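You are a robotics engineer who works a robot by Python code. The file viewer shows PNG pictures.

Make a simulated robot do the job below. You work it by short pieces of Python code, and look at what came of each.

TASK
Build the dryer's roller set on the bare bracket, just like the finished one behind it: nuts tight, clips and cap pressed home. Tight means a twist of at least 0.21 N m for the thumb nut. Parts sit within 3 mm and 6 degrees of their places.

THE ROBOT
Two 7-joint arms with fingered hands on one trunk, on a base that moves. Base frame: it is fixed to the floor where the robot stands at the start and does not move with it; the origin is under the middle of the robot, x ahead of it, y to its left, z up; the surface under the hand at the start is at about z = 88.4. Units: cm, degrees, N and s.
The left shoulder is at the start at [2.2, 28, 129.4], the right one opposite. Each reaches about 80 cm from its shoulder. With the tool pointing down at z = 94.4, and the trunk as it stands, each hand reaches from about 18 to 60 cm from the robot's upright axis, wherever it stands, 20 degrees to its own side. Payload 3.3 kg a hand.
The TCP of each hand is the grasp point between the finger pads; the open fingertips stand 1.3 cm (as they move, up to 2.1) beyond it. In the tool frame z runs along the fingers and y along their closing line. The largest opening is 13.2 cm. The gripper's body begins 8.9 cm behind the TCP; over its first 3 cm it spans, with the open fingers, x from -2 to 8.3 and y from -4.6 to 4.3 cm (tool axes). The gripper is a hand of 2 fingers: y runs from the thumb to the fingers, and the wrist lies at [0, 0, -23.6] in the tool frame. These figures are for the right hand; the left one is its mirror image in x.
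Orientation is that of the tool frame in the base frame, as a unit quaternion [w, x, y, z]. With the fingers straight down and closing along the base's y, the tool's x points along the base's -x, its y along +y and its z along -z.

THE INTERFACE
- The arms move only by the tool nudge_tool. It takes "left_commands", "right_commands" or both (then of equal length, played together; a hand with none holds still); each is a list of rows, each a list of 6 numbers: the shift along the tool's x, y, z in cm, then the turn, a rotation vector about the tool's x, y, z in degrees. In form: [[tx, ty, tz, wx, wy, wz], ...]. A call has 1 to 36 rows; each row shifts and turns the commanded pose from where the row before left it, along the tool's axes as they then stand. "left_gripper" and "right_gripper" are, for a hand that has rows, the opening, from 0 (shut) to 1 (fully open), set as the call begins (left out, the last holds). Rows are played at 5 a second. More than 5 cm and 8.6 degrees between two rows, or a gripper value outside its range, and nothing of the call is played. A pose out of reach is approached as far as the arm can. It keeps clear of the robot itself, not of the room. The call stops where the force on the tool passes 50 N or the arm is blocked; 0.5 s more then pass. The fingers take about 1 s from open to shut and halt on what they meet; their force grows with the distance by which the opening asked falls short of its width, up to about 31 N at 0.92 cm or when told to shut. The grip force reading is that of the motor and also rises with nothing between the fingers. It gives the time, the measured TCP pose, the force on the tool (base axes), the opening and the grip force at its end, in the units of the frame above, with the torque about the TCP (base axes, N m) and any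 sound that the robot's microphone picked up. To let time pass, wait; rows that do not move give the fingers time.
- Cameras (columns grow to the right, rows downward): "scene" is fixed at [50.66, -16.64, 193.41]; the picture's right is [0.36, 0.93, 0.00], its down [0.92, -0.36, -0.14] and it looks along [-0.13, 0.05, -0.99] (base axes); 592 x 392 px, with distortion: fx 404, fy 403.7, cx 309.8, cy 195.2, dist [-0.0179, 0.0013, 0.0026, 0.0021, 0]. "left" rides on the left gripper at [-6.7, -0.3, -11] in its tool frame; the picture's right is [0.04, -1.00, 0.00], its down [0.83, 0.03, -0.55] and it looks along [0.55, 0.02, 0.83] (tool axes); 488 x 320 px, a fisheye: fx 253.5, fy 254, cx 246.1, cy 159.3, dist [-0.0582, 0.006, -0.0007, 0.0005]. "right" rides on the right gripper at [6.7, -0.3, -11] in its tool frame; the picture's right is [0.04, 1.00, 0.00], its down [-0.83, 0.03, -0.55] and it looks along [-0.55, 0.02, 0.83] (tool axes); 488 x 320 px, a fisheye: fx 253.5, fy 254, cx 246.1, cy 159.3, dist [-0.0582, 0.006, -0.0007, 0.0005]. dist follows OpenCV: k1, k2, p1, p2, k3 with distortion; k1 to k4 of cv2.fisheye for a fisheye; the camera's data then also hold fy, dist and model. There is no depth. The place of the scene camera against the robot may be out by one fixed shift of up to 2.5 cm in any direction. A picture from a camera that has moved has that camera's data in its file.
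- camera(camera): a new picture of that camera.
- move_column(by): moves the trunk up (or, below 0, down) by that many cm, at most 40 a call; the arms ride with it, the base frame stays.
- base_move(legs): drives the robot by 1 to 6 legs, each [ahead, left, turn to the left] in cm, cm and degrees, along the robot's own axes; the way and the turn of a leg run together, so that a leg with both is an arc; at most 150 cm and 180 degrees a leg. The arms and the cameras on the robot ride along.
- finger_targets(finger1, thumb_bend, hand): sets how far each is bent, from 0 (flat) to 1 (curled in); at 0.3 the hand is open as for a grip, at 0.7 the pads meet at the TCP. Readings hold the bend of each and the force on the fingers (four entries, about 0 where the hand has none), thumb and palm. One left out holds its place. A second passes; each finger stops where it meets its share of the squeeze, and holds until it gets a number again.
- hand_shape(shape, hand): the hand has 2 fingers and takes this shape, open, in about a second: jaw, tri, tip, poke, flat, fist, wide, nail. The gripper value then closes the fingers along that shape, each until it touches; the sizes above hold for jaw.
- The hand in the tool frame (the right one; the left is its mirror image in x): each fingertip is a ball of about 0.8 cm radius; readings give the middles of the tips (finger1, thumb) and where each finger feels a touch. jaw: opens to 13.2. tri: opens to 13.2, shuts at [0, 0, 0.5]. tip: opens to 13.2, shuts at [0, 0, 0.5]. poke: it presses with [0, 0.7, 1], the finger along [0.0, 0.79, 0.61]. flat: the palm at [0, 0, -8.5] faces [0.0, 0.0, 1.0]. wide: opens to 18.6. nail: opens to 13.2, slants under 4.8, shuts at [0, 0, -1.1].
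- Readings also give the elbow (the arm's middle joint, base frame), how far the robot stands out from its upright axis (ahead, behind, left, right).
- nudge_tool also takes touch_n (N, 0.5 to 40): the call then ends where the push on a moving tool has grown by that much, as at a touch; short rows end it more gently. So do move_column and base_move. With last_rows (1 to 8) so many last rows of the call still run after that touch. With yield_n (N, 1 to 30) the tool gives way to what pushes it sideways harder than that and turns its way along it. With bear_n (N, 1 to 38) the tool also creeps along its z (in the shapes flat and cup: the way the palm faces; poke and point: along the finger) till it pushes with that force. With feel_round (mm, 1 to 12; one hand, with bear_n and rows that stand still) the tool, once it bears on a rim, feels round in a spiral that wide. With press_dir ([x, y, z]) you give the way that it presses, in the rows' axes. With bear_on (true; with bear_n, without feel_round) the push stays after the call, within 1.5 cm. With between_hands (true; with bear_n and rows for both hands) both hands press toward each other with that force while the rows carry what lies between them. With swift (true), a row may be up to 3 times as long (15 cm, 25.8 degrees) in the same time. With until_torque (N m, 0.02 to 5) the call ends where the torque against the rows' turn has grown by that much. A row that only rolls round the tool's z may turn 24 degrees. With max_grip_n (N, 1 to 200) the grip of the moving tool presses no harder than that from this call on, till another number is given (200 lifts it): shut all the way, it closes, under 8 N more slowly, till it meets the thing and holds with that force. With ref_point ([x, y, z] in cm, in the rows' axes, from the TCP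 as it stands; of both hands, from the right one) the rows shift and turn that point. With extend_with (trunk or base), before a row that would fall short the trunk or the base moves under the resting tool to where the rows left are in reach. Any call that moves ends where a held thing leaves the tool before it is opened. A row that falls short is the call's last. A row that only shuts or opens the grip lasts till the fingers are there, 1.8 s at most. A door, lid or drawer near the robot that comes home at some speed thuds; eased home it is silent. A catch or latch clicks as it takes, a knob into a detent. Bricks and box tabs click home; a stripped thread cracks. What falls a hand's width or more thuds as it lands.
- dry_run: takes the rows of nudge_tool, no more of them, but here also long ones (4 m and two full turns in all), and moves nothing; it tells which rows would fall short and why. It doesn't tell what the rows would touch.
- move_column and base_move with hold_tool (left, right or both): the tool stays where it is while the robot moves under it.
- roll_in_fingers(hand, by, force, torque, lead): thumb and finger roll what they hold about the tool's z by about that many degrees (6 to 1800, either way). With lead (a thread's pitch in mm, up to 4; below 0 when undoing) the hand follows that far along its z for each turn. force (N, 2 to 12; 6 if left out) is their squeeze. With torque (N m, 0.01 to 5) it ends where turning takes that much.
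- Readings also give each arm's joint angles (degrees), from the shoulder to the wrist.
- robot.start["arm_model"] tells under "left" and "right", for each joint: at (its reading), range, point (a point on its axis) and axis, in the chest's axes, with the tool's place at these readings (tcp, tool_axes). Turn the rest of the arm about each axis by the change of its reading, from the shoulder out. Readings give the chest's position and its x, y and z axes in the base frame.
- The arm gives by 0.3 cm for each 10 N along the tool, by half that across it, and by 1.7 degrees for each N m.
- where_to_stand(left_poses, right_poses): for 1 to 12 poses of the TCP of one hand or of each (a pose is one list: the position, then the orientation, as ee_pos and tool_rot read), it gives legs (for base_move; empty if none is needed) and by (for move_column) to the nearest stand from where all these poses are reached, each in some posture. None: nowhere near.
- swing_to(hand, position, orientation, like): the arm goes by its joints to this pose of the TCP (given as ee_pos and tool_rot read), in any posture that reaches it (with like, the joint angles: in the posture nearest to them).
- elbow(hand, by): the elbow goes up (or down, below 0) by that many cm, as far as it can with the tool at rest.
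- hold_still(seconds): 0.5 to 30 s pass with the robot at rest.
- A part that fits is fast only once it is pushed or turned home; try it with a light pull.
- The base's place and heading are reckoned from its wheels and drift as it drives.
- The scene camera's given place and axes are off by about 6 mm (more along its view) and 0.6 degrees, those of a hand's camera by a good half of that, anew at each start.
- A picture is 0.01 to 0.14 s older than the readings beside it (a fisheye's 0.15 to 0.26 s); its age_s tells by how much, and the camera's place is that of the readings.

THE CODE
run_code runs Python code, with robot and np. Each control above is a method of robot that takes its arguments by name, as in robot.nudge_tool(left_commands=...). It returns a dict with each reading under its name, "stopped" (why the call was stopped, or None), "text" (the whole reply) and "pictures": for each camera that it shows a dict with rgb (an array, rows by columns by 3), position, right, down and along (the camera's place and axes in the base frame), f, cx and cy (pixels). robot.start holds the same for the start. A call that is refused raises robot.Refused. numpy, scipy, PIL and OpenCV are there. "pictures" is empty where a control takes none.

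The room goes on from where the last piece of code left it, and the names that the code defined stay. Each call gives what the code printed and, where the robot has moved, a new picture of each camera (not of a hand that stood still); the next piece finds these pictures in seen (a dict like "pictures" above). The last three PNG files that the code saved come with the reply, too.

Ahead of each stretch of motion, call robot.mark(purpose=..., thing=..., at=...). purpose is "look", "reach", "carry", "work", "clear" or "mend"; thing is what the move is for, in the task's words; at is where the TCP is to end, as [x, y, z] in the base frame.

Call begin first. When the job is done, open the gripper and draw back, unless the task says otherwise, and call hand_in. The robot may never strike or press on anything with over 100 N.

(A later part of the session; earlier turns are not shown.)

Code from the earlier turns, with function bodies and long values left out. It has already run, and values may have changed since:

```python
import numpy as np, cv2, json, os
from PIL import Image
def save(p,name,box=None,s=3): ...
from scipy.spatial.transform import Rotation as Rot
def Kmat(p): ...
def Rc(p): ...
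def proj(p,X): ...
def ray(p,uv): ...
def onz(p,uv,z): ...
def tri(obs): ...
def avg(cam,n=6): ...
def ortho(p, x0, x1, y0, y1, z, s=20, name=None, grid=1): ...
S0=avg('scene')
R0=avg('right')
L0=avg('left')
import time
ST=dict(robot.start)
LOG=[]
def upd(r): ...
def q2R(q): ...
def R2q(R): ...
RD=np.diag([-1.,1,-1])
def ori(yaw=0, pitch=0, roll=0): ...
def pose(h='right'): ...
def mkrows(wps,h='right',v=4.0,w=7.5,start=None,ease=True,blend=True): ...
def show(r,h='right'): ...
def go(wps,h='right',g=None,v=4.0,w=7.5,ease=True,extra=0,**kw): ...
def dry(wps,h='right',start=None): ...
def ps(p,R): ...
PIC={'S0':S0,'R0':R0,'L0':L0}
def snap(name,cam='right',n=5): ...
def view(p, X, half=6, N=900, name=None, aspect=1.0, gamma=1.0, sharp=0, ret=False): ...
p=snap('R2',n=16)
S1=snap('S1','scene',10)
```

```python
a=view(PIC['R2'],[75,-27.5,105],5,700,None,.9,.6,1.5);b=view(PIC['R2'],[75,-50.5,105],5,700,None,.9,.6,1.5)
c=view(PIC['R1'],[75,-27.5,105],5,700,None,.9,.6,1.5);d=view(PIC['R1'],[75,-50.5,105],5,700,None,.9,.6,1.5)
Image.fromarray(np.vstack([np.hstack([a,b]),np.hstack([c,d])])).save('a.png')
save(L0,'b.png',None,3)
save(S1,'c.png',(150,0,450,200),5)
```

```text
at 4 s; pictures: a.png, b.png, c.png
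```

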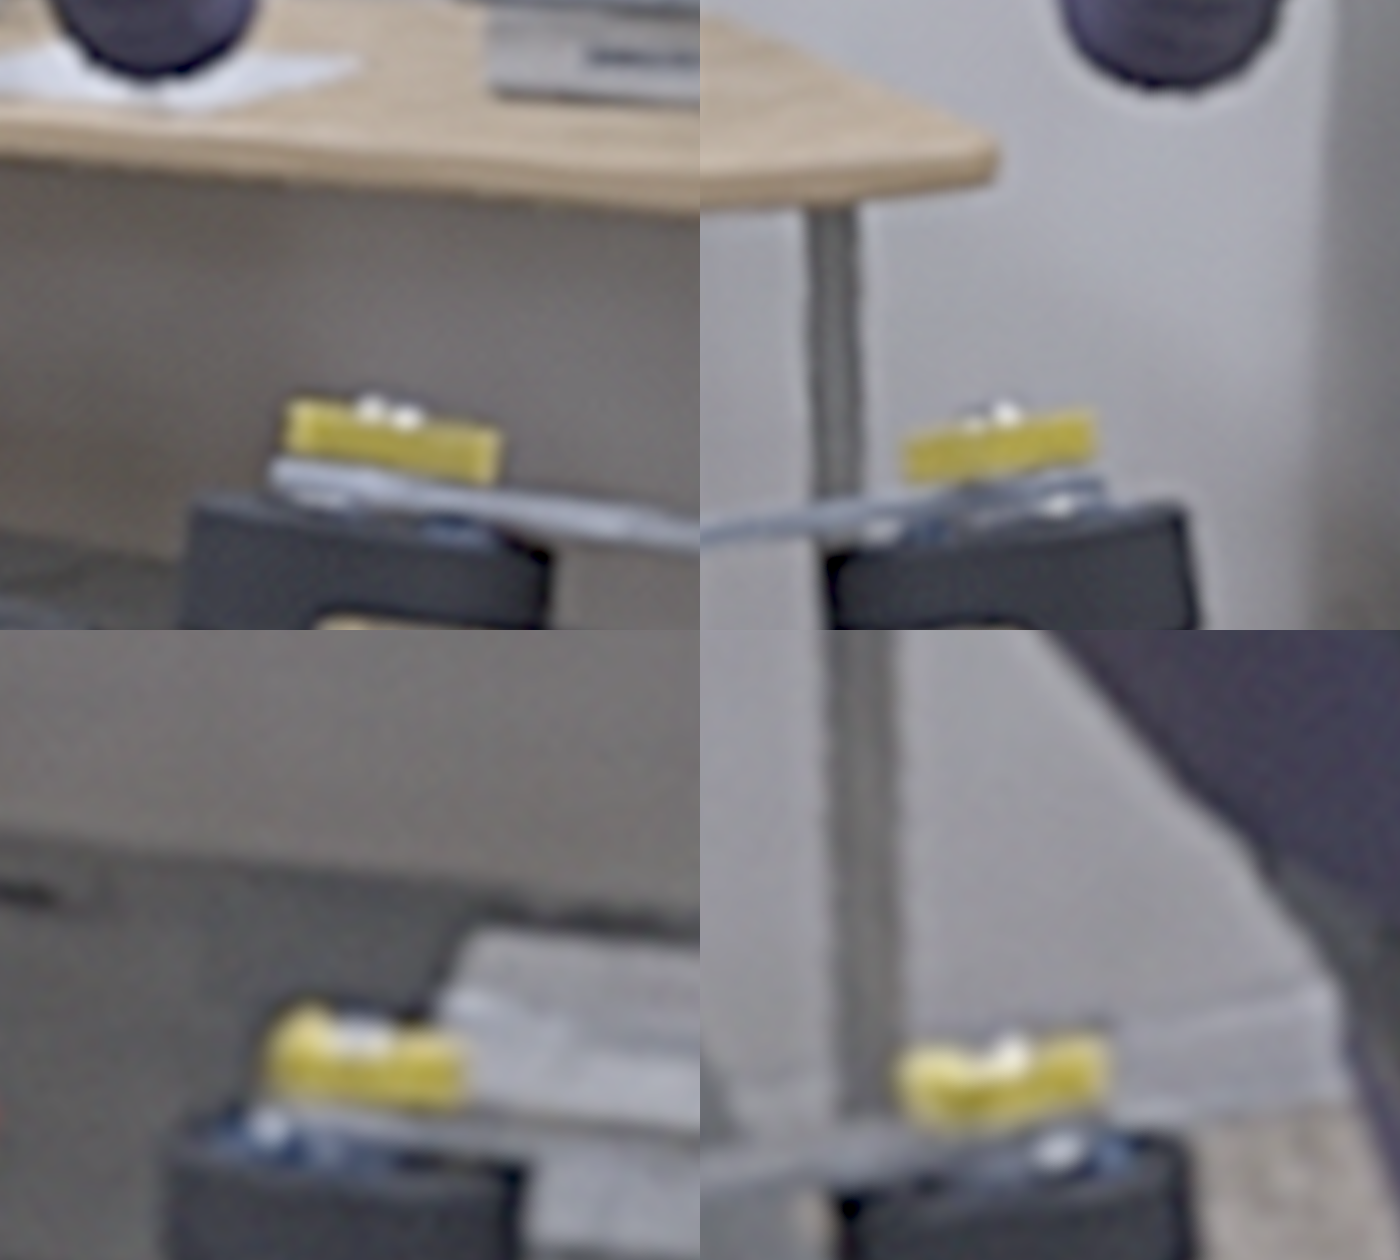

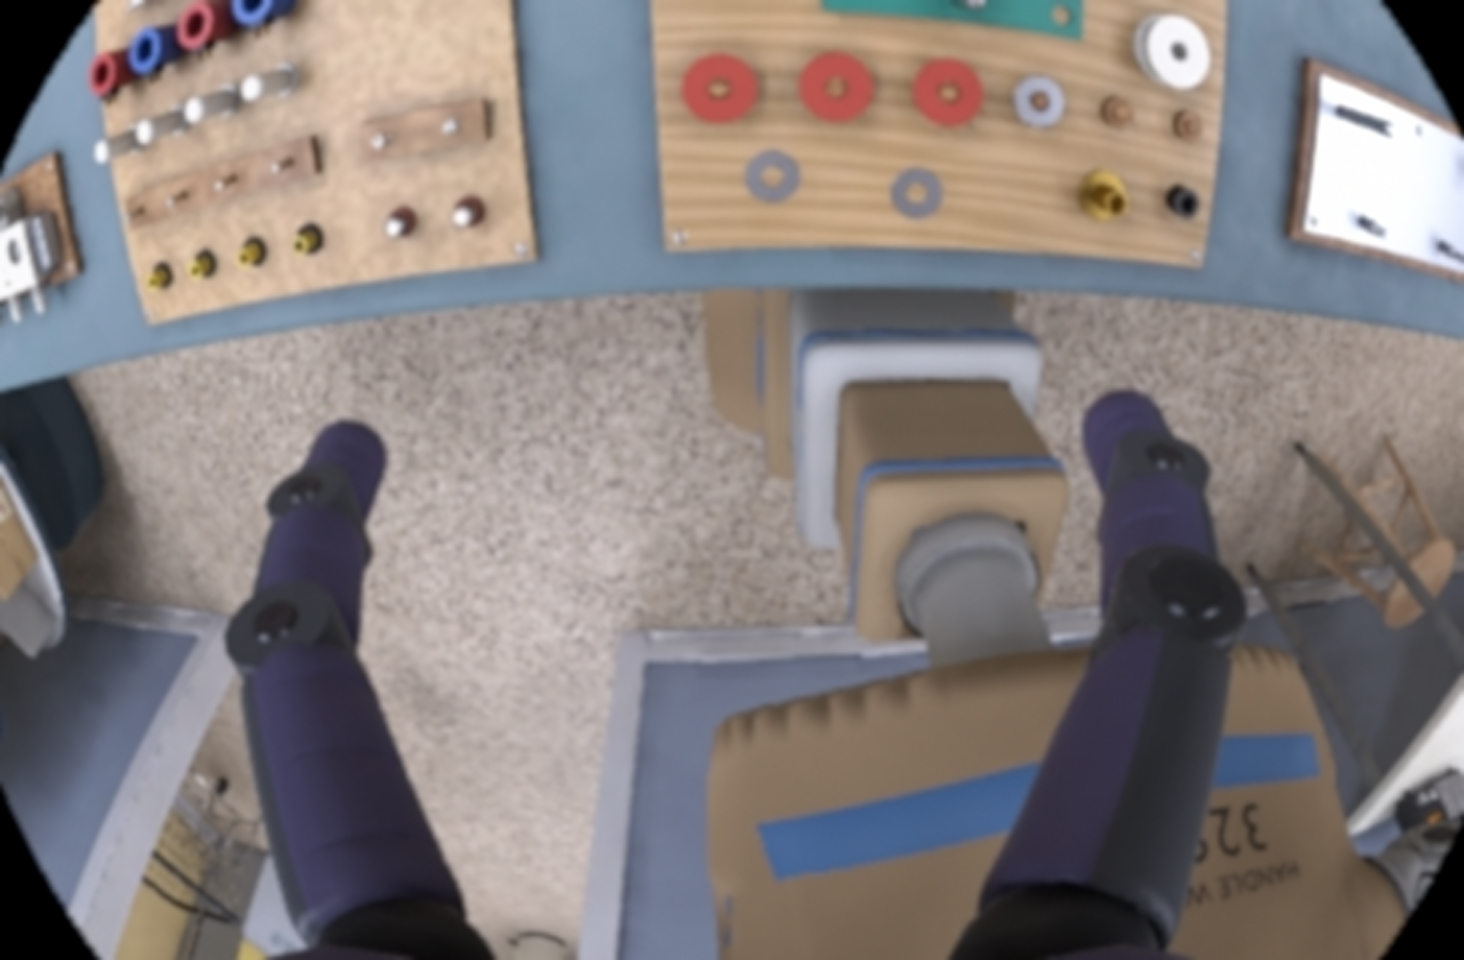

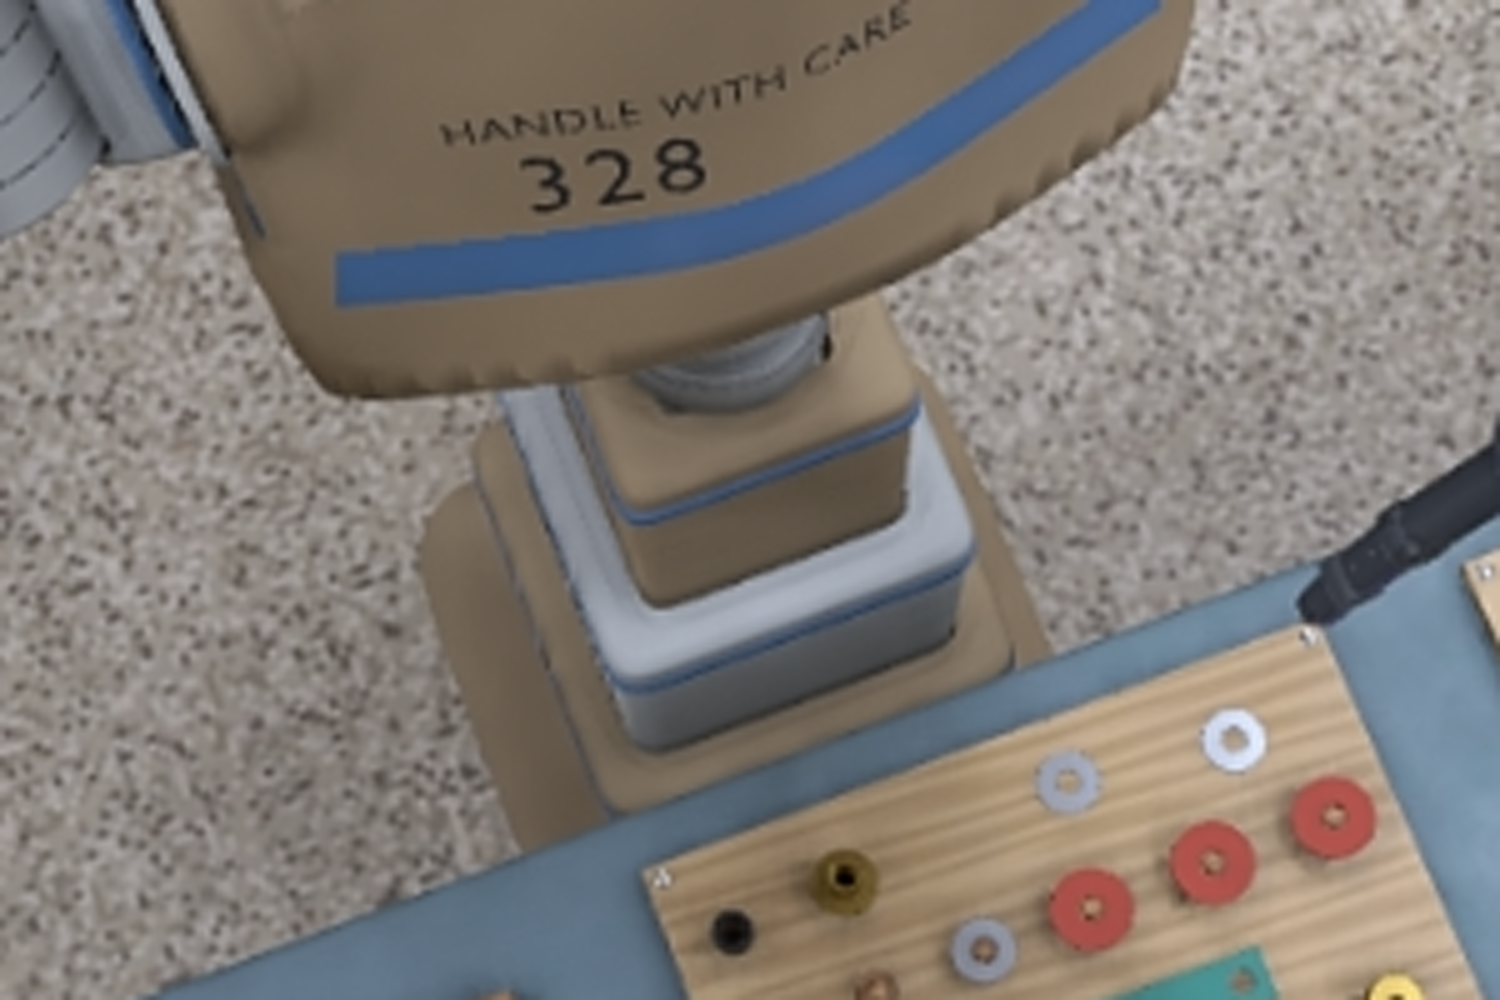

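```python
def vpt(p,X,half,N,aspect,uv):
    im,m=view(p,X,half,N,None,aspect,ret=True);return m[int(uv[1]),int(uv[0])]
A=lambda uv:vpt(PIC['R2'],[68,-39,104],15,1500,.45,uv)
B=lambda uv:vpt(PIC['R1'],[68,-39,104],18,1500,.45,uv)
for n,a,b in [('screwL',(70,532),(193,548)),('screwR',(1412,546),(1272,497)),('captop',(741,240),(737,272)),('postL',(345,237),(318,226)),('postR',(1162,243),(1105,197)),('spacerLfrontbottom',(408,534),(462,530)),('spacerRfrontbottom',(1072,541),(1012,503))]:
    print(n,tri([(PIC['R2'],A(a)),(PIC['R1'],B(b))]))
for n,a,b in [('board corner screw',(818/3,60/3),(1195/3,257/3)),('red3',(1111/3,254/3),(948/3,93/3)),('red1',(1258/3,286/3),(720/3,89/3)),('w1',(1241/3,200/3),(772/3,176/3)),('w2',(1144/3,159/3),(917/3,192/3)),('pulley',(877/3,306/3),(1180/3,51/3))]:
    print(n,tri([(R0,np.array(a)-1/3),(L0,np.array(b)-1/3)]))
AM=robot.start['arm_model']['right']
AX=np.array(AM['axis']);AX/=np.linalg.norm(AX,axis=1)[:,None];PT=np.array(AM['point']);AT=np.array(AM['at']);RG=np.array(AM['range'])
def fk(q,full=False):
    R=np.eye(3);t=np.zeros(3);pts=[]
    for i in range(7):
        pts.append(R@PT[i]+t)
        Ri=Rot.from_rotvec(AX[i]*np.radians(q[i]-AT[i])).as_matrix();ti=PT[i]-Ri@PT[i]
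        t=R@ti+t;R=R@Ri
    out=(R@np.array(AM['tcp'])+t,R@np.array(AM['tool_axes']).T)
    return (out,pts) if full else out
p,R=fk(ST['right_joint angles']);C=np.array(ST['chest axes']).T
print(ST['right_joint angles'],ST['chest position'],ST['chest axes'],C@p+ST['chest position'],ST['right_ee_pos'],ST['robot x, y, heading'])
```

```text
screwL (array([ 65.52822888, -25.82482987, 100.70347775]), [array([ 0.7, -1.4]), array([-0.3,  1. ])])
screwR (array([ 64.2397937 , -50.817636  , 101.55802886]), [array([-1.5, -2. ]), array([0.7, 1.4])])
captop (array([ 67.59634576, -38.76116566, 106.14225044]), [array([ 1.1, -0.4]), array([-0.6,  0.2])])
postL (array([ 75.76160344, -27.70484668, 103.28826298]), [array([ 0.9, -0.8]), array([-0.6,  0.6])])
postR (array([ 74.31714547, -49.45068918, 103.84478763]), [array([-0.5, -0.1]), array([0.3, 0.1])])
spacerLfrontbottom (array([ 66.58291633, -31.91909947,  99.93512189]), [array([ 1.2, -1.9]), array([-0.6,  1.3])])
spacerRfrontbottom (array([ 62.98555444, -44.31652043, 102.6874178 ]), [array([-0.8, -0.3]), array([0.4, 0.2])])
board corner screw (array([ 30.44943566, -14.38168286,  88.96677082]), [array([ 0.4, -0.8]), array([ 0.3, -0.6])])
red3 (array([40.16814301,  5.71680541, 89.46063116]), [array([ 0.2, -0.4]), array([ 0.2, -0.5])])
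red1 (array([40.27141598, 19.47879068, 89.35966826]), [array([ 0.2, -0.4]), array([ 0.2, -0.5])])
w1 (array([34.4053114 , 16.56885332, 88.51024349]), [array([ 0.2, -0.2]), array([ 0.1, -0.3])])
w2 (array([33.40275149,  7.41784134, 88.67285476]), [array([ 0.1, -0.3]), array([ 0.1, -0.3])])
pulley (array([ 45.20514432, -10.05801723,  90.86277547]), [array([-0.2,  0.5]), array([-0.2,  0.4])])
[112.5, 52.4, -121.7, 92.5, -34.0, -20.3, 35.2] [0.66, -0.19, 129.24] [[0.9999, 0.0, -0.011], [0.0, 1.0, 0.0012], [0.011, -0.0012, 0.9999]] [ 61.65436264 -39.14676592 111.51164945] [62.01, -39.12, 111.09] [-0.11, 0.17, -0.2]
at 4 s; pictures: none, as the robot has not moved
```

```python
def rod(a,t):
    K=np.array([[0,-a[2],a[1]],[a[2],0,-a[0]],[-a[1],a[0],0]]);return np.eye(3)+np.sin(t)*K+(1-np.cos(t))*K@K
TCP0=np.array(AM['tcp']);TA0=np.array(AM['tool_axes']).T
def fkj(q):
    R=np.eye(3);t=np.zeros(3);ps_=[];ax=[]
    for i in range(7):
        ps_.append(R@PT[i]+t);ax.append(R@AX[i])
        Ri=rod(AX[i],np.radians(q[i]-AT[i]));t=R@(PT[i]-Ri@PT[i])+t;R=R@Ri
    p=R@TCP0+t;ax=np.array(ax);ps_=np.array(ps_)
    J=np.vstack([np.cross(ax,p-ps_).T,ax.T*20])
    return p,R@TA0,J,ps_
MID=RG.mean(1);HALF=(RG[:,1]-RG[:,0])/2
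def ik(p,R,q0,it=60):
    q=np.array(q0,float)
    for k in range(it):
        pc,Rc_,J,_=fkj(q);E=R@Rc_.T
        e=np.r_[p-pc,20*Rot.from_matrix(E).as_rotvec()]
        n=np.linalg.norm(e)
        if n>5:e*=5/n
        Jp=J.T@np.linalg.inv(J@J.T+2*np.eye(6))
        u=(q-MID)/HALF;g=-u**5*.15;g[6]=0
        dq=Jp@e+((np.eye(7)-np.linalg.pinv(J)@J)@g if k<it-8 else 0)
        q=np.clip(q+np.degrees(dq),RG[:,0],RG[:,1])
    pc,Rc_,J,pts=fkj(q)
    err=np.linalg.norm(np.r_[p-pc,20*Rot.from_matrix(R@Rc_.T).as_rotvec()])
    m=np.minimum(q-RG[:,0],RG[:,1]-q)
    return q,err,m[:6].min(),pts
def tochest(p,R,st):
    bx,by,h,dz=st;Rz=Rot.from_euler('z',h,degrees=True).as_matrix()
    return Rz.T@(np.array(p,float)-[bx,by,0])-[.9,0,128.9+dz],Rz.T@R
tests=[(34.6,-11.8,90),(68.3,4.6,90),(67.3,16,90),(67.3,16,98),(40.3,19.5,90),(34.2,-5.6,90),(44.4,-50.2,100),(44.4,-50.2,91),(36.2,-45.4,92),(36.2,-32,98),(44.4,-27.3,100)]
t0=time.time()
for st in [(10,5,30,0),(10,5,30,-8),(10,8,25,-5),(10,10,20,-8),(10,12,15,-10),(10,15,10,-10),(10,5,40,0),(5,8,35,-5),(0,10,40,-5),(12,12,0,-12)]:
    out=[]
    for t in tests:
        q,e,m,pts=ik(*tochest(t,ori(st[2]),st),AT);out.append('%3d/%3d'%(m,q[3]) if e<.3 else ' X%4.1f '%e)
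    print(st,' '.join(out))
print(time.time()-t0)
```

```text
(10, 5, 30, 0)  X 9.4   13/ 43  X11.8   X 6.9   14/ 83  X 3.5   15/105  25/ 99  12/121  X 8.5   X 3.5 
(10, 5, 30, -8)  X19.8   11/ 55  X 6.9   X 8.4   15/ 92  X12.5    8/104  16/104   1/127  X32.4   X33.8 
(10, 8, 25, -5)  X15.4   12/ 44  X10.6   X 9.4   14/ 92  X 9.8   17/ 98  27/ 95  12/119  X 5.7    0/144
(10, 10, 20, -8)  X14.5   14/ 36  X14.2   X13.9   13/ 94  X10.6   19/ 91  26/ 90  16/116  X 2.2   X25.0 
(10, 12, 15, -10)  X12.1   X 1.2   X17.8   X17.3   11/ 94  X 9.5   X21.9   16/ 80  20/111   3/140  X23.2 
(10, 15, 10, -10)  X 8.6   X 8.2   X19.2   X17.8   12/ 96  X 7.5   X15.4   X 7.5   25/101  11/132  X13.4 
(10, 5, 40, 0)  X19.4   14/ 71  13/ 38  11/ 51  17/ 98  X 9.8    3/101  11/ 95   3/117  X 5.0   X 6.1 
(5, 8, 35, -5)  X14.3   10/ 45  X 7.1   X 7.6   18/ 99  X11.5   14/ 88  23/ 85   6/111  X 0.6    5/138
(0, 10, 40, -5)  X 9.0   14/ 30  X11.1   X12.6   16/103  X 9.0   21/ 68  28/ 66   9/ 97   1/132  13/125
(12, 12, 0, -12)  X 4.0   X18.8   X15.2   X11.9   X 2.6   X 1.0   X 7.6   X 1.2   X20.5   X11.8    0/116
2.8207623958587646
at 4 s; pictures: none, as the robot has not moved
```

```python
# vectorised IK
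def rodv(a,t):
    K=np.array([[0,-a[2],a[1]],[a[2],0,-a[0]],[-a[1],a[0],0]]);return np.eye(3)+np.sin(t)[:,None,None]*K+(1-np.cos(t))[:,None,None]*(K@K)
def fkv(Q):
    n=len(Q);R=np.tile(np.eye(3),(n,1,1));t=np.zeros((n,3));P_=[];A_=[]
    for i in range(7):
        P_.append(R@PT[i]+t);A_.append(R@AX[i]);Ri=rodv(AX[i],np.radians(Q[:,i]-AT[i]))
        t=np.einsum('nij,nj->ni',R,PT[i]-Ri@PT[i])+t;R=R@Ri
    p=R@TCP0+t;P_=np.stack(P_,1);A_=np.stack(A_,1)
    J=np.concatenate([np.cross(A_,p[:,None]-P_),A_*20],2).transpose(0,2,1)
    return p,R@TA0,J,P_
def ikv(P,Rs,Q,it=80,mg=4):
    Q=Q.copy();lo=RG[:,0]+mg;hi=RG[:,1]-mg;lo[6]=-999;hi[6]=999
    for k in range(it):
        p,R,J,_=fkv(Q);e=np.c_[P-p,20*Rot.from_matrix(Rs@R.transpose(0,2,1)).as_rotvec()]
        n=np.linalg.norm(e,axis=1);e*=np.minimum(1,5/(n+1e-9))[:,None]
        def sol(J): return np.einsum('nji,nj->ni',J,np.linalg.solve(J@J.transpose(0,2,1)+1*np.eye(6),e[:,:,None])[:,:,0])
        d=sol(J);blk=((Q<=lo+1e-6)&(d<0))|((Q>=hi-1e-6)&(d>0));d=sol(J*(~blk)[:,None,:])
        Q=np.clip(Q+np.degrees(d),lo,hi)
    return Q,n
seeds=[AT,[90,60,-90,90,-30,40,0],[40,20,-40,90,30,60,0],[120,80,-130,110,-60,0,0],[20,60,0,100,-60,60,0]]
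xs=np.arange(66,5,-4);ys=np.arange(20,-80,-4)
for zc in (-28,-38,-48,-56):
    G=np.array([[x,y,zc] for x in xs for y in ys],float);ok=np.zeros(len(G),int)
    for si,s in enumerate(seeds):
        Q,n=ikv(G,np.tile(RD,(len(G),1,1)),np.tile(np.array(s,float),(len(G),1)))
        ok=np.where((ok==0)&(n<.2),si+1,ok)
    print('z rel',zc,' y from 20 to -76')
    for x,row in zip(xs,ok.reshape(len(xs),-1)): print('%3d'%x,' '.join('.12345'[v] for v in row))
```

```text
z rel -28  y from 20 to -76
 66 . . . . . . . . . . . . . . . . . . . . . . . . .
 62 . . . . . . . . . . . . . . . . . . . . . . . . .
 58 . . . . . . . . . . . . . . . . . . . . . . . . .
 54 . . . . . . . . . . . . . . . . . . . . . . . . .
 50 . . . . . . . . 1 1 1 1 1 1 1 1 1 . . . . . . . .
 46 . . . . . . 1 1 1 1 1 1 1 1 1 1 1 1 1 . . . . . .
 42 . . . . . . 1 1 1 1 1 1 1 1 1 1 1 1 1 1 3 . . . .
 38 . . . . . 1 1 1 1 1 1 1 1 1 1 1 1 1 1 1 1 1 . . .
 34 . . . . . 1 1 1 1 1 1 1 1 1 1 1 1 1 1 1 1 1 3 . .
 30 . . . . 1 1 1 1 1 1 1 1 1 1 1 1 1 1 1 3 3 1 1 3 .
 26 . . . . 1 1 1 1 1 1 1 1 1 1 1 1 1 3 3 3 3 3 3 1 3
 22 . . . . . 1 1 1 1 . . . . . . . 3 2 2 2 2 2 2 2 2
 18 . . . . . 1 1 1 . . . . . . . . . 2 2 2 2 2 2 2 2
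 14 . . . . . . 1 . . . . . . . . . . . 2 2 2 2 2 2 2
 10 . . . . . . . . . . . . . . . . . . 2 2 1 2 2 2 2
  6 . . . . . . . . . . . . . . . . . . 2 2 2 2 2 2 2
z rel -38  y from 20 to -76
 66 . . . . . . . . . . . . . . . . . . . . . . . . .
 62 . . . . . . . . . . . . . . . . . . . . . . . . .
 58 . . . . . . . . . . . . . . . . . . . . . . . . .
 54 . . . . . . . . . . . . . . . . . . . . . . . . .
 50 . . . . . . . . 1 1 1 1 1 1 1 1 1 . . . . . . . .
 46 . . . . . . . 1 1 1 1 1 1 1 1 1 1 1 1 . . . . . .
 42 . . . . . . 1 1 1 1 1 1 1 1 1 1 1 1 1 1 1 . . . .
 38 . . . . . 1 1 1 1 1 1 1 1 1 1 1 1 1 1 1 1 1 . . .
 34 . . . . . 1 1 1 1 1 1 1 1 1 1 1 1 1 1 1 1 1 1 . .
 30 . . . . . 1 1 1 1 1 1 1 1 1 1 1 1 1 1 1 1 1 1 . .
 26 . . . . . 1 1 1 1 1 1 1 1 1 1 1 1 1 1 1 1 1 1 1 .
 22 . . . . . 1 1 1 1 1 1 1 1 1 1 1 1 1 1 1 1 1 1 1 1
 18 . . . . . 1 1 1 1 1 . . . . . 1 1 1 1 1 1 1 1 1 1
 14 . . . . . . 1 1 1 . . . . . . . 1 1 1 1 1 1 1 2 2
 10 . . . . . . . 1 . . . . . . . . . 1 1 1 1 1 2 2 1
  6 . . . . . . . . . . . . . . . . . 2 1 1 1 2 2 2 1
z rel -48  y from 20 to -76
 66 . . . . . . . . . . . . . . . . . . . . . . . . .
 62 . . . . . . . . . . . . . . . . . . . . . . . . .
 58 . . . . . . . . . . . . . . . . . . . . . . . . .
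 54 . . . . . . . . . . . . . . . . . . . . . . . . .
 50 . . . . . . . . 5 5 5 5 1 1 5 . . . . . . . . . .
 46 . . . . . . . 3 1 1 1 1 1 1 1 1 1 1 . . . . . . .
 42 . . . . . . 3 1 1 1 1 1 1 1 1 1 1 1 1 1 . . . . .
 38 . . . . . 1 1 1 1 1 1 1 1 1 1 1 1 1 1 1 1 . . . .
 34 . . . . . 1 1 1 1 1 1 1 1 1 1 1 1 1 1 1 1 1 . . .
 30 . . . . . 1 1 1 1 1 1 1 1 1 1 1 1 1 1 1 1 1 1 . .
 26 . . . . 1 1 1 1 1 1 1 1 1 1 1 1 1 1 1 1 1 1 1 1 .
 22 . . . . 1 1 1 1 1 1 1 1 1 1 1 1 1 1 1 1 1 1 1 1 .
 18 . . . 3 3 1 1 1 1 1 1 1 1 1 1 1 1 1 1 1 1 1 1 1 1
 14 . . . 3 3 1 1 1 1 1 1 1 1 1 1 1 1 1 1 1 1 1 1 1 1
 10 . . . 3 3 3 1 1 1 1 1 1 1 1 1 1 1 1 1 1 1 1 1 1 1
  6 . . . 3 . . 3 1 1 1 1 1 1 1 1 1 1 1 1 1 1 1 1 1 1
z rel -56  y from 20 to -76
 66 . . . . . . . . . . . . . . . . . . . . . . . . .
 62 . . . . . . . . . . . . . . . . . . . . . . . . .
 58 . . . . . . . . . . . . . . . . . . . . . . . . .
 54 . . . . . . . . . . . . . . . . . . . . . . . . .
 50 . . . . . . . . . . . . . . . . . . . . . . . . .
 46 . . . . . . . . . 3 3 3 1 1 5 5 . . . . . . . . .
 42 . . . . . . . 3 1 1 1 1 1 1 1 1 1 1 . . . . . . .
 38 . . . . . . 3 1 1 1 1 1 1 1 1 1 1 1 1 . . . . . .
 34 . . . . . 1 1 1 1 1 1 1 1 1 1 1 1 1 1 1 1 . . . .
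 30 . . . . . 1 1 1 1 1 1 1 1 1 1 1 1 1 1 1 1 1 . . .
 26 . . . . 1 1 1 1 1 1 1 1 1 1 1 1 1 1 1 1 1 1 . . .
 22 . . . . 1 1 1 1 1 1 1 1 1 1 1 1 1 1 1 1 1 1 1 . .
 18 . . . 1 1 1 1 1 1 1 1 1 1 1 1 1 1 1 1 1 1 1 1 . .
 14 . . . 1 1 1 1 1 1 1 1 1 1 1 1 1 1 1 1 1 1 1 1 1 .
 10 . . . 1 1 1 1 1 1 1 1 1 1 1 1 1 1 1 1 1 1 1 1 1 .
  6 . . . 1 1 1 1 1 1 1 1 1 1 1 1 1 1 1 1 1 1 1 1 2 .
at 4 s; pictures: none, as the robot has not moved
```

```python
PK=dict(sp1=(34.6,-11.8),sp2=(51,-2.8),sp3=(61,13),sp4=(68.3,4.6),r1=(40.2,5.7),r3=(40.3,19.5),w0=(40.2,-.2),w1=(33.4,7.4),w2=(34.4,16.5),b1=(34.2,-5.6),b2=(54,-9.5),ro1=(65.5,-8),ro2=(67.3,16),pul=(45.2,-10),strap=(56.4,8),n2=(50.3,18.8),c1=(52.7,13.3),c2=(61.1,5.3))
PL=dict(PL=(44.4,-27.3),PR=(44.4,-50.2),SL=(36.2,-32),SR=(36.2,-45.4))
T=[(k,(*v,z)) for k,v in PK.items() for z in(89.5,)]+[(k+str(z),(*v,z)) for k,v in PL.items() for z in (91,100)]
def evalst(st,tilts=(0,8,16,24,32)):
    res={}
    P_=[];R_=[]
    sh=np.array(st[:2])+Rot.from_euler('z',st[2],degrees=True).as_matrix()[:2,:2]@[2,-28]
    for k,p in T:
        d=np.array(p[:2])-sh;yw=np.degrees(np.arctan2(d[1],d[0]))
        for t in tilts:
            a,b=tochest(p,ori(yw,t),st);P_.append(a);R_.append(b)
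    Q,n=ikv(np.array(P_),np.array(R_),np.tile(AT,(len(P_),1)),60,8)
    ok=((n<.2)&(Q[:,3]>22)).reshape(len(T),-1)
    return {k:(tilts[np.argmax(o)] if o.any() else 'X') for (k,p),o in zip(T,ok) if not o[0]}
for st in [(8,5,20,0),(8,5,20,6),(8,8,20,3),(10,8,20,3),(10,10,15,3),(10,5,25,3),(10,5,25,8),(10,8,25,5),(10,8,25,10),(10,5,30,8),(10,5,30,12),(6,5,30,5),(6,8,30,5),(4,8,30,3),(0,8,30,0),(0,5,40,5),(12,14,10,3),(12,12,15,5)]:
    print(st,evalst(st))
```

```text
(8, 5, 20, 0) {'sp1': 'X', 'sp3': 8, 'sp4': 16, 'r3': 8, 'ro2': 24, 'n2': 8, 'PL100': 'X', 'PR100': 32, 'SL91': 'X', 'SL100': 'X', 'SR100': 'X'}
(8, 5, 20, 6) {'sp3': 16, 'sp4': 16, 'r3': 8, 'ro2': 32, 'n2': 8, 'PR100': 16, 'SL100': 'X', 'SR100': 8}
(8, 8, 20, 3) {'sp1': 'X', 'sp3': 8, 'sp4': 8, 'ro2': 24, 'PL100': 'X', 'PR100': 24, 'SL100': 'X'}
(10, 8, 20, 3) {'sp1': 'X', 'sp4': 8, 'b1': 'X', 'ro2': 16, 'PL100': 'X', 'PR100': 24, 'SL100': 'X'}
(10, 10, 15, 3) {'sp1': 'X', 'sp3': 8, 'sp4': 8, 'ro2': 24, 'n2': 8, 'PL100': 'X', 'PR100': 16, 'SL100': 'X'}
(10, 5, 25, 3) {'sp1': 'X', 'sp4': 8, 'b1': 'X', 'ro2': 16, 'PL100': 'X', 'PR100': 16, 'SL91': 'X', 'SL100': 'X', 'SR100': 8}
(10, 5, 25, 8) {'sp3': 8, 'sp4': 8, 'ro2': 24, 'n2': 8, 'PL100': 'X', 'SL100': 'X'}
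(10, 8, 25, 5) {'sp1': 'X', 'b1': 'X', 'ro2': 16, 'PL100': 'X', 'PR100': 16, 'SL100': 'X', 'SR100': 8}
(10, 8, 25, 10) {'sp3': 8, 'sp4': 8, 'ro2': 16, 'SL100': 'X', 'SR100': 8}
(10, 5, 30, 8) {'ro2': 16, 'PL100': 'X', 'SL100': 'X'}
(10, 5, 30, 12) {'sp3': 8, 'sp4': 8, 'ro2': 16, 'SL100': 'X'}
(6, 5, 30, 5) {'sp1': 'X', 'sp3': 8, 'sp4': 8, 'ro2': 16, 'PR100': 16, 'SL100': 'X', 'SR100': 8}
(6, 8, 30, 5) {'sp1': 'X', 'sp4': 8, 'b1': 'X', 'ro2': 16, 'PL100': 'X', 'PR100': 24, 'SL100': 'X'}
(4, 8, 30, 3) {'sp1': 'X', 'sp4': 8, 'b1': 'X', 'ro2': 16, 'PL100': 'X', 'PR100': 32, 'SL100': 'X', 'SR100': 8}
(0, 8, 30, 0) {'sp1': 'X', 'sp3': 8, 'sp4': 16, 'b1': 'X', 'ro2': 24, 'PL100': 'X', 'PR91': 8, 'PR100': 'X', 'SL100': 'X', 'SR100': 'X'}
(0, 5, 40, 5) {'sp1': 'X', 'sp3': 8, 'sp4': 8, 'ro2': 16, 'PR100': 24, 'SL100': 'X', 'SR100': 16}
(12, 14, 10, 3) {'sp1': 'X', 'sp4': 8, 'b1': 'X', 'ro2': 16, 'PL100': 'X', 'PR100': 24, 'SL100': 'X', 'SR100': 16}
(12, 12, 15, 5) {'sp1': 'X', 'sp4': 8, 'b1': 'X', 'ro2': 16, 'PL100': 'X', 'PR100': 16, 'SL100': 'X', 'SR100': 8}
at 4 s; pictures: none, as the robot has not moved
```

```python
def stand(sh,h,dz):
    o=Rot.from_euler('z',h,degrees=True).as_matrix()[:2,:2]@[2.2,-28];return (round(sh[0]-o[0],1),round(sh[1]-o[1],1),h,dz)
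T=[(k,(*v,z)) for k,v in PK.items() for z in(89.5,)]+[(k+'hi',(*PK[k],97)) for k in('sp1','b1','r3','w2')]+[(k+str(z),(*v,z)) for k,v in PL.items() for z in (91,100)]
for sh in [(15,-14),(16,-13),(17,-15)]:
  for h in (15,25):
    for dz in (0,5,9):
        st=stand(sh,h,dz);print(sh,st,evalst(st,(0,5,10,16,22,28)))
```

```text
(15, -14) (np.float64(5.6), np.float64(12.5), 15, 0) {'sp1': 'X', 'sp3': 10, 'sp4': 16, 'ro2': 22, 'sp1hi': 'X', 'b1hi': 'X', 'PL100': 'X', 'PR100': 'X', 'SL100': 'X', 'SR100': 28}
(15, -14) (np.float64(5.6), np.float64(12.5), 15, 5) {'sp3': 10, 'sp4': 16, 'ro1': 5, 'ro2': 28, 'n2': 5, 'c2': 5, 'sp1hi': 'X', 'b1hi': 'X', 'PR100': 22, 'SR100': 10}
(15, -14) (np.float64(5.6), np.float64(12.5), 15, 9) {'sp3': 16, 'sp4': 22, 'ro1': 10, 'ro2': 'X', 'n2': 5, 'c2': 5}
(15, -14) (np.float64(1.2), np.float64(10.4), 25, 0) {'sp1': 'X', 'sp3': 10, 'sp4': 16, 'ro2': 22, 'sp1hi': 'X', 'b1hi': 'X', 'PR91': 5, 'PR100': 'X', 'SL100': 'X', 'SR100': 'X'}
(15, -14) (np.float64(1.2), np.float64(10.4), 25, 5) {'sp3': 10, 'sp4': 16, 'ro1': 5, 'ro2': 28, 'c2': 5, 'sp1hi': 'X', 'b1hi': 'X', 'PR100': 28, 'SR100': 5}
(15, -14) (np.float64(1.2), np.float64(10.4), 25, 9) {'sp3': 16, 'sp4': 22, 'ro1': 5, 'ro2': 'X', 'n2': 5, 'c2': 5, 'PR100': 5}
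(16, -13) (np.float64(6.6), np.float64(13.5), 15, 0) {'sp1': 'X', 'sp3': 5, 'sp4': 10, 'b1': 'X', 'ro2': 22, 'sp1hi': 'X', 'b1hi': 'X', 'PL100': 'X', 'PR100': 'X', 'SL100': 'X', 'SR100': 28}
(16, -13) (np.float64(6.6), np.float64(13.5), 15, 5) {'sp3': 10, 'sp4': 16, 'ro1': 5, 'ro2': 22, 'sp1hi': 'X', 'b1hi': 'X', 'PL100': 'X', 'PR100': 10, 'SL100': 'X', 'SR100': 16}
(16, -13) (np.float64(6.6), np.float64(13.5), 15, 9) {'sp3': 10, 'sp4': 16, 'ro1': 5, 'ro2': 28, 'n2': 5, 'c2': 5, 'sp1hi': 'X'}
(16, -13) (np.float64(2.2), np.float64(11.4), 25, 0) {'sp1': 'X', 'sp3': 5, 'sp4': 10, 'b1': 'X', 'ro2': 22, 'sp1hi': 'X', 'b1hi': 'X', 'PL100': 'X', 'PR91': 10, 'PR100': 'X', 'SL100': 'X', 'SR100': 'X'}
(16, -13) (np.float64(2.2), np.float64(11.4), 25, 5) {'sp3': 10, 'sp4': 16, 'ro2': 22, 'sp1hi': 'X', 'b1hi': 'X', 'PR100': 28, 'SL100': 'X', 'SR100': 5}
(16, -13) (np.float64(2.2), np.float64(11.4), 25, 9) {'sp3': 10, 'sp4': 16, 'ro1': 5, 'ro2': 28, 'c2': 5, 'sp1hi': 'X', 'PR100': 10}
(17, -15) (np.float64(7.6), np.float64(11.5), 15, 0) {'sp1': 'X', 'sp3': 5, 'sp4': 10, 'b1': 'X', 'ro2': 22, 'sp1hi': 'X', 'b1hi': 'X', 'PL100': 'X', 'PR100': 'X', 'SL100': 'X', 'SR100': 22}
(17, -15) (np.float64(7.6), np.float64(11.5), 15, 5) {'sp3': 10, 'sp4': 16, 'ro2': 22, 'n2': 5, 'sp1hi': 'X', 'b1hi': 'X', 'PR100': 5, 'SR100': 16}
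(17, -15) (np.float64(7.6), np.float64(11.5), 15, 9) {'sp3': 10, 'sp4': 16, 'ro1': 5, 'ro2': 28, 'c2': 5, 'sp1hi': 'X'}
(17, -15) (np.float64(3.2), np.float64(9.4), 25, 0) {'sp1': 'X', 'sp3': 5, 'sp4': 10, 'b1': 'X', 'ro2': 22, 'sp1hi': 'X', 'b1hi': 'X', 'PL100': 'X', 'PR100': 'X', 'SL100': 'X', 'SR100': 28}
(17, -15) (np.float64(3.2), np.float64(9.4), 25, 5) {'sp3': 10, 'sp4': 16, 'ro2': 22, 'sp1hi': 'X', 'b1hi': 'X', 'PR100': 28, 'SL100': 'X', 'SR100': 5}
(17, -15) (np.float64(3.2), np.float64(9.4), 25, 9) {'sp3': 10, 'sp4': 16, 'ro1': 5, 'ro2': 28, 'c2': 5, 'sp1hi': 'X'}
at 4 s; pictures: none, as the robot has not moved
```

```python
def emu(st,p,R):
    Rz=Rot.from_euler('z',st[2],degrees=True).as_matrix();return Rz.T@(np.array(p,float)-[st[0],st[1],0])-[0,0,st[3]],Rz.T@R
def dryl(wps,h='right'):
    rows=mkrows(wps,h,v=1e3,w=1e3,ease=False) if len(wps)==1 else None
    p0,R0_=pose(h);rows=[]
    for p,R in wps:
        rows.append([float(x) for x in np.r_[R0_.T@(np.array(p)-p0),np.degrees(Rot.from_matrix(R0_.T@R).as_rotvec())]]);p0,R0_=np.array(p,float),R
    r=robot.dry_run(**{h+'_commands':rows});return '|'.join(l for l in r['text'].split('\n') if 'fingertips' not in l)
def test(st):
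    print('STAND',st)
    for k,yw,t in [('sp1',15,0),('b1',15,0),('sp3',30,12),('sp4',20,18),('ro2',30,28),('ro1',10,8),('r3',15,0),('w2',15,0),('n2',15,0),('c2',15,0),('strap',90,0)]:
        x,y=PK[k];R=ori(yw,t)
        print(k,dryl([emu(st,[50,-10,102],ori(15)),emu(st,[x,y,96],R),emu(st,[x,y,89.5],R),emu(st,[x,y,96],R)]))
    for k in PL:
        x,y=PL[k];R=ori(0)
        print(k,dryl([emu(st,[50,-10,100],ori(15)),emu(st,[x,y,101],R),emu(st,[x,y,91],R),emu(st,[x,y,101],R)]))
test((7.6,11.5,15,8))
```

```text
STAND (7.6, 11.5, 15, 8)
sp1 every row is in reach
b1 every row is in reach
sp3 every row is in reach
sp4 every row is in reach
ro2 every row is in reach
ro1 every row is in reach
r3 every row is in reach
w2 every row is in reach
n2 right hand would fall short: row 3, 4 (row 3: the arm would meet the robot's body; short by 4.9 cm and 0.0 degrees; another posture of the arm reaches the last pose; with extend_with the robot looks for a place from which the rows are in reach)
c2 every row is in reach
strap every row is in reach
PL every row is in reach
PR every row is in reach
SL every row is in reach
SR every row is in reach
at 4 s; pictures: scene
```

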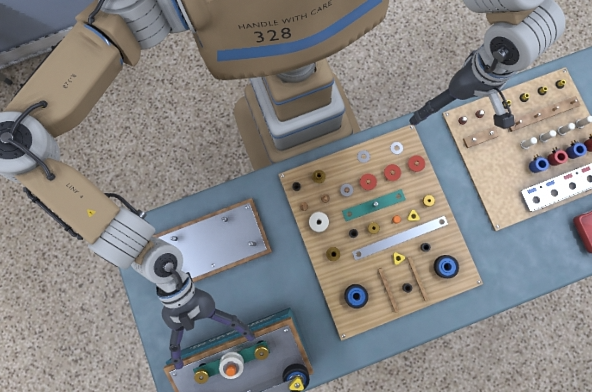

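```python
def test(st):
    out=[]
    for k,yw,t in [('sp1',15,0),('b1',15,0),('sp3',30,12),('sp4',20,18),('ro2',30,25),('ro1',10,5),('r3',15,0),('w2',15,0),('n2',15,0),('c1',15,0),('c2',15,0),('strap',90,0),('strap',-90,0)]:
        x,y=PK[k];R=ori(yw,t)
        s=dryl([emu(st,[50,-10,102],ori(15)),emu(st,[x,y,96],R),emu(st,[x,y,89.5],R),emu(st,[x,y,96],R)])
        if 'every' not in s: out.append(k+': '+s[28:130])
    for k in PL:
        x,y=PL[k];R=ori(0)
        s=dryl([emu(st,[50,-10,100],ori(15)),emu(st,[x,y,102],R),emu(st,[x,y,91],R),emu(st,[x,y,102],R)])
        if 'every' not in s: out.append(k+': '+s[28:130])
    print('STAND',st,*out,sep='\n   ')
for st in [(6,11,20,8),(6,12,20,8),(6,13,20,7),(7,14,17,8),(5,11,23,8),(4,10,25,8),(6,12,20,5)]: test(st)
```

```text
STAND
   (6, 11, 20, 8)
STAND
   (6, 12, 20, 8)
STAND
   (6, 13, 20, 7)
STAND
   (7, 14, 17, 8)
STAND
   (5, 11, 23, 8)
STAND
   (4, 10, 25, 8)
STAND
   (6, 12, 20, 5)
   sp1:  row 2, 4 (row 2: joint 3, 4 at its end (1 is at the shoulder); short by 1.1 cm and 0.0 degrees; the l
   PL:  row 2, 4 (row 2: joint 5 at its end (1 is at the shoulder); short by 1.9 cm and 2.0 degrees; another 
   SL:  row 2, 3 (row 2: joint 5 at its end (1 is at the shoulder); short by 10.3 cm and 6.0 degrees; another
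at 4 s; pictures: scene
```

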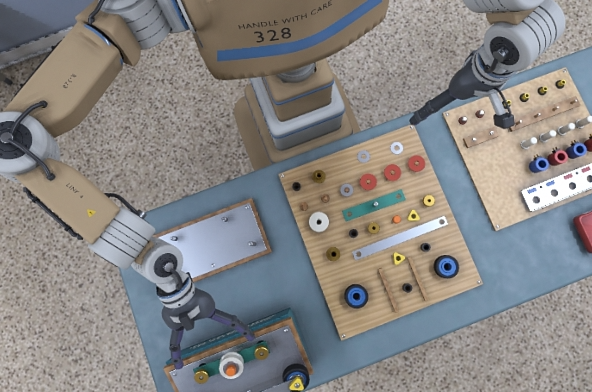

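```python
TH=np.linspace(0,2*np.pi,48,endpoint=False)
def circ(c,r,n=None):
    P_=np.c_[r*np.cos(TH),r*np.sin(TH),0*TH]
    if n is not None:
        n=np.array(n,float);n/=np.linalg.norm(n);ax=np.cross([0,0,1],n);s=np.linalg.norm(ax)
        if s>1e-9:P_=P_@Rot.from_rotvec(ax/s*np.arctan2(s,n[2])).as_matrix().T
    return P_+np.array(c,float)
def cyl(x,y,z0,z1,r,r1=None): return np.vstack([circ((x,y,z0),r),circ((x,y,z1),r if r1 is None else r1)])
SS=6
def paint(p,layers,box,sig):
    u0,v0,u1,v1=box;H,W=v1-v0,u1-u0;lab=np.zeros((H*SS,W*SS),np.uint8)
    for i,L in enumerate(layers):
        idx=i+1
        if isinstance(L,tuple): L,idx=L
        uv=(proj(p,L)-[u0,v0]+.5)*SS-.5
        hull=cv2.convexHull(np.round(uv*16).astype(np.int32));cv2.fillConvexPoly(lab,hull,int(idx),8,4)
    out=[]
    for i in range(len(layers)+1):
        a=cv2.resize((lab==i).astype('f4'),(W,H),interpolation=cv2.INTER_AREA);out.append(cv2.GaussianBlur(a,(0,0),sig))
    return np.array(out)
def fit(p,fn,x0,free=None,pad=5,sig=None,step=.04,it=14,grad=True,maskfn=None,band=None,dbg=None,zoom=8):
    x=np.array(x0,float);free=list(range(len(x))) if free is None else free
    if sig is None: sig=1.0 if p['model']=='fisheye' else .6
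    step=np.broadcast_to(step,x.shape)
    for k in range(it):
        if k in(0,it//3,2*it//3):
            Ls=fn(x);uv=np.vstack([proj(p,L[0] if isinstance(L,tuple) else L) for L in Ls]);Hh,Ww=p['rgb'].shape[:2]
            box=(max(0,int(uv[:,0].min())-pad-3),max(0,int(uv[:,1].min())-pad-3),min(Ww,int(uv[:,0].max())+pad+4),min(Hh,int(uv[:,1].max())+pad+4))
            I=p['rgb'][box[1]:box[3],box[0]:box[2]].astype(float);H,W=I.shape[:2]
            a=paint(p,Ls,box,.3);m=cv2.dilate((a[0]<.5).astype(np.uint8),cv2.getStructuringElement(cv2.MORPH_ELLIPSE,(2*pad+1,)*2))>0
            if maskfn is not None: m&=maskfn(p)[box[1]:box[3],box[0]:box[2]]
            vv,uu=np.mgrid[:H,:W];uu=(uu[m]-W/2)/W;vv=(vv[m]-H/2)/H;Y=I[m];w=np.ones(len(Y))
        def des(x):
            a=paint(p,fn(x),box,sig)[:,m].T
            return np.hstack([a,a*uu[:,None],a*vv[:,None]]) if grad else a
        D=des(x);nl=len(Ls)+1;reg=np.r_[np.full(nl,1e-4),np.full(D.shape[1]-nl,.3)]
        Hs=D.T@(D*w[:,None])+np.diag(reg);Cc=np.linalg.solve(Hs,D.T@(Y*w[:,None]));res=Y-D@Cc
        e=np.linalg.norm(res,axis=1);w=1/(1+(e/max(14,2.5*np.median(e)))**2)
        J=[]
        for j in free:
            d=np.zeros(len(x));d[j]=step[j];g=(des(x+d)-des(x-d))@Cc/(2*step[j])
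            g=g-D@np.linalg.solve(Hs,D.T@(g*w[:,None]));J.append((g*np.sqrt(w)[:,None]).ravel())
        if not free: break
        J=np.array(J).T;dx=np.linalg.solve(J.T@J*(1+.02*np.eye(len(free)))+1e-6*np.eye(len(free)),J.T@(res*np.sqrt(w)[:,None]).ravel())
        x[free]+=np.clip(dx,-6*step[free],6*step[free])
    im=cv2.resize(I.astype(np.uint8),None,fx=zoom,fy=zoom,interpolation=cv2.INTER_CUBIC);im=((im/255.)**.7*255).astype(np.uint8)
    for L in fn(x):
        uv=(proj(p,L[0] if isinstance(L,tuple) else L)-box[:2]+.5)*zoom-.5
        cv2.polylines(im,[cv2.convexHull(np.round(uv*16).astype(np.int32))],True,(0,255,0),1,cv2.LINE_AA,4)
    DBG.append(im)
    return np.round(x,3),round(float(np.sqrt(np.mean(e**2))),1)
DBG=[]
def sheet(name='a.png',W=1500):
    rows=[];cur=[];w=0
    for im in DBG:
        if im.shape[1]>W: im=cv2.resize(im,None,fx=W/im.shape[1]*.99,fy=W/im.shape[1]*.99)
        if w+im.shape[1]>W: rows.append(cur);cur=[];w=0
        cur.append(im);w+=im.shape[1]+4
    rows.append(cur);out=[]
    for r_ in rows:
        h=max(i.shape[0] for i in r_);o=np.zeros((h+4,W,3),np.uint8);x=0
        for i in r_: o[:i.shape[0],x:x+i.shape[1]]=i;x+=i.shape[1]+4
        out.append(o)
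    Image.fromarray(np.vstack(out)).save(name);DBG.clear()
ZB=88.5
spf=lambda x:[cyl(x[0],x[1],ZB,ZB+x[2],x[3])]
for n in('R0','R1','L0'):
    for k in('sp1','sp2','sp3','sp4'):
        uv=proj(PIC[n],[*PK[k],89])[0]
        if 8<uv[0]<480 and 8<uv[1]<312 and not(n=='R0' and k=='sp3'): print(n,k,fit(PIC[n],spf,[*PK[k],1.6,1.0],pad=3,step=.06,zoom=12))
for k in('sp1','sp2','sp3','sp4'): print('S',k,fit(S1,spf,[PK[k][0]-1.2,PK[k][1]-1.6,1.6,1.0],free=[0,1,3],pad=3,step=.06,zoom=12))
sheet()
```

```text
R0 sp1 (array([ 34.615, -12.075,   1.834,   0.961]), 10.2)
R0 sp2 (array([51.103, -2.885,  1.456,  0.987]), 13.2)
R0 sp4 (array([68.488,  4.516,  1.359,  0.978]), 15.0)
R1 sp2 (array([51.298, -2.398,  1.65 ,  0.945]), 22.7)
R1 sp3 (array([61.216, 13.515,  1.498,  0.977]), 12.9)
R1 sp4 (array([68.882,  5.222,  2.538,  0.974]), 26.8)
L0 sp1 (array([ 34.493, -12.058,   1.72 ,   0.953]), 15.9)
S sp1 (array([ 33.102, -13.685,   1.6  ,   1.03 ]), 11.6)
S sp2 (array([49.751, -4.45 ,  1.6  ,  1.037]), 15.7)
S sp3 (array([59.661, 11.291,  1.6  ,  1.011]), 24.0)
S sp4 (array([67.277,  3.015,  1.6  ,  1.039]), 20.7)
at 4 s; pictures: a.png
```

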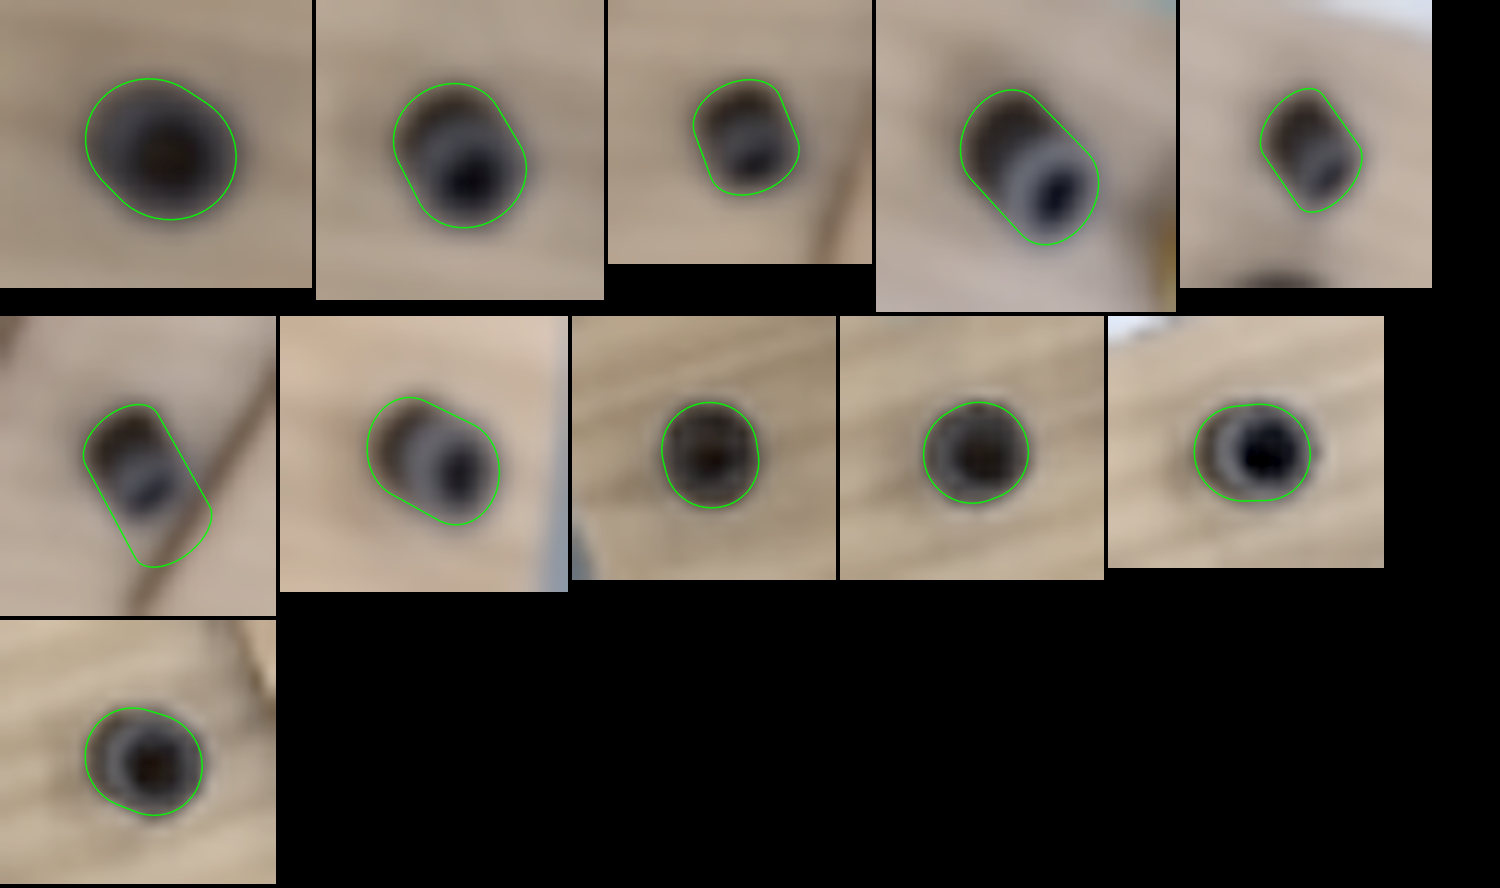

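```python
robot.mark(purpose='reach',thing='the parts of the roller set',at=[76.6,-3.4,120])
r=upd(robot.move_column(by=9));show(r)
snap('R3')
r=upd(robot.base_move(legs=[[7.0,10.9,20]]));show(r);print(r['robot x, y, heading'],r['chest position'],r['left_ee_pos'],r['stands out'])
view(PIC['R3'],[70,-39,103],17,1500,'a.png',.45,.7,1.2)
```

```text
t 6.0 stop: None | pos [ 62.04 -39.06 120.24] z-axis [ 0.791 -0.001 -0.611] yaw -0.1 F [0.1, -0.3, 1.1] T [0.0, -0.01, 0.02] w 13.16 gf 0.1
t 7.9 stop: None | pos [ 76.71  -3.65 120.06] z-axis [ 0.744  0.27  -0.611] yaw 19.8 F [-0.5, 0.1, -0.3] T [0.01, 0.01, 0.01] w 13.16 gf 0.0
[5.23, 11.84, 19.8] [5.72, 12.11, 138.08] [33.19, 41.77, 133.24] [63.8, 28.7, 39.9, 57.5]
at 8 s; pictures: scene, right, left, a.png
```

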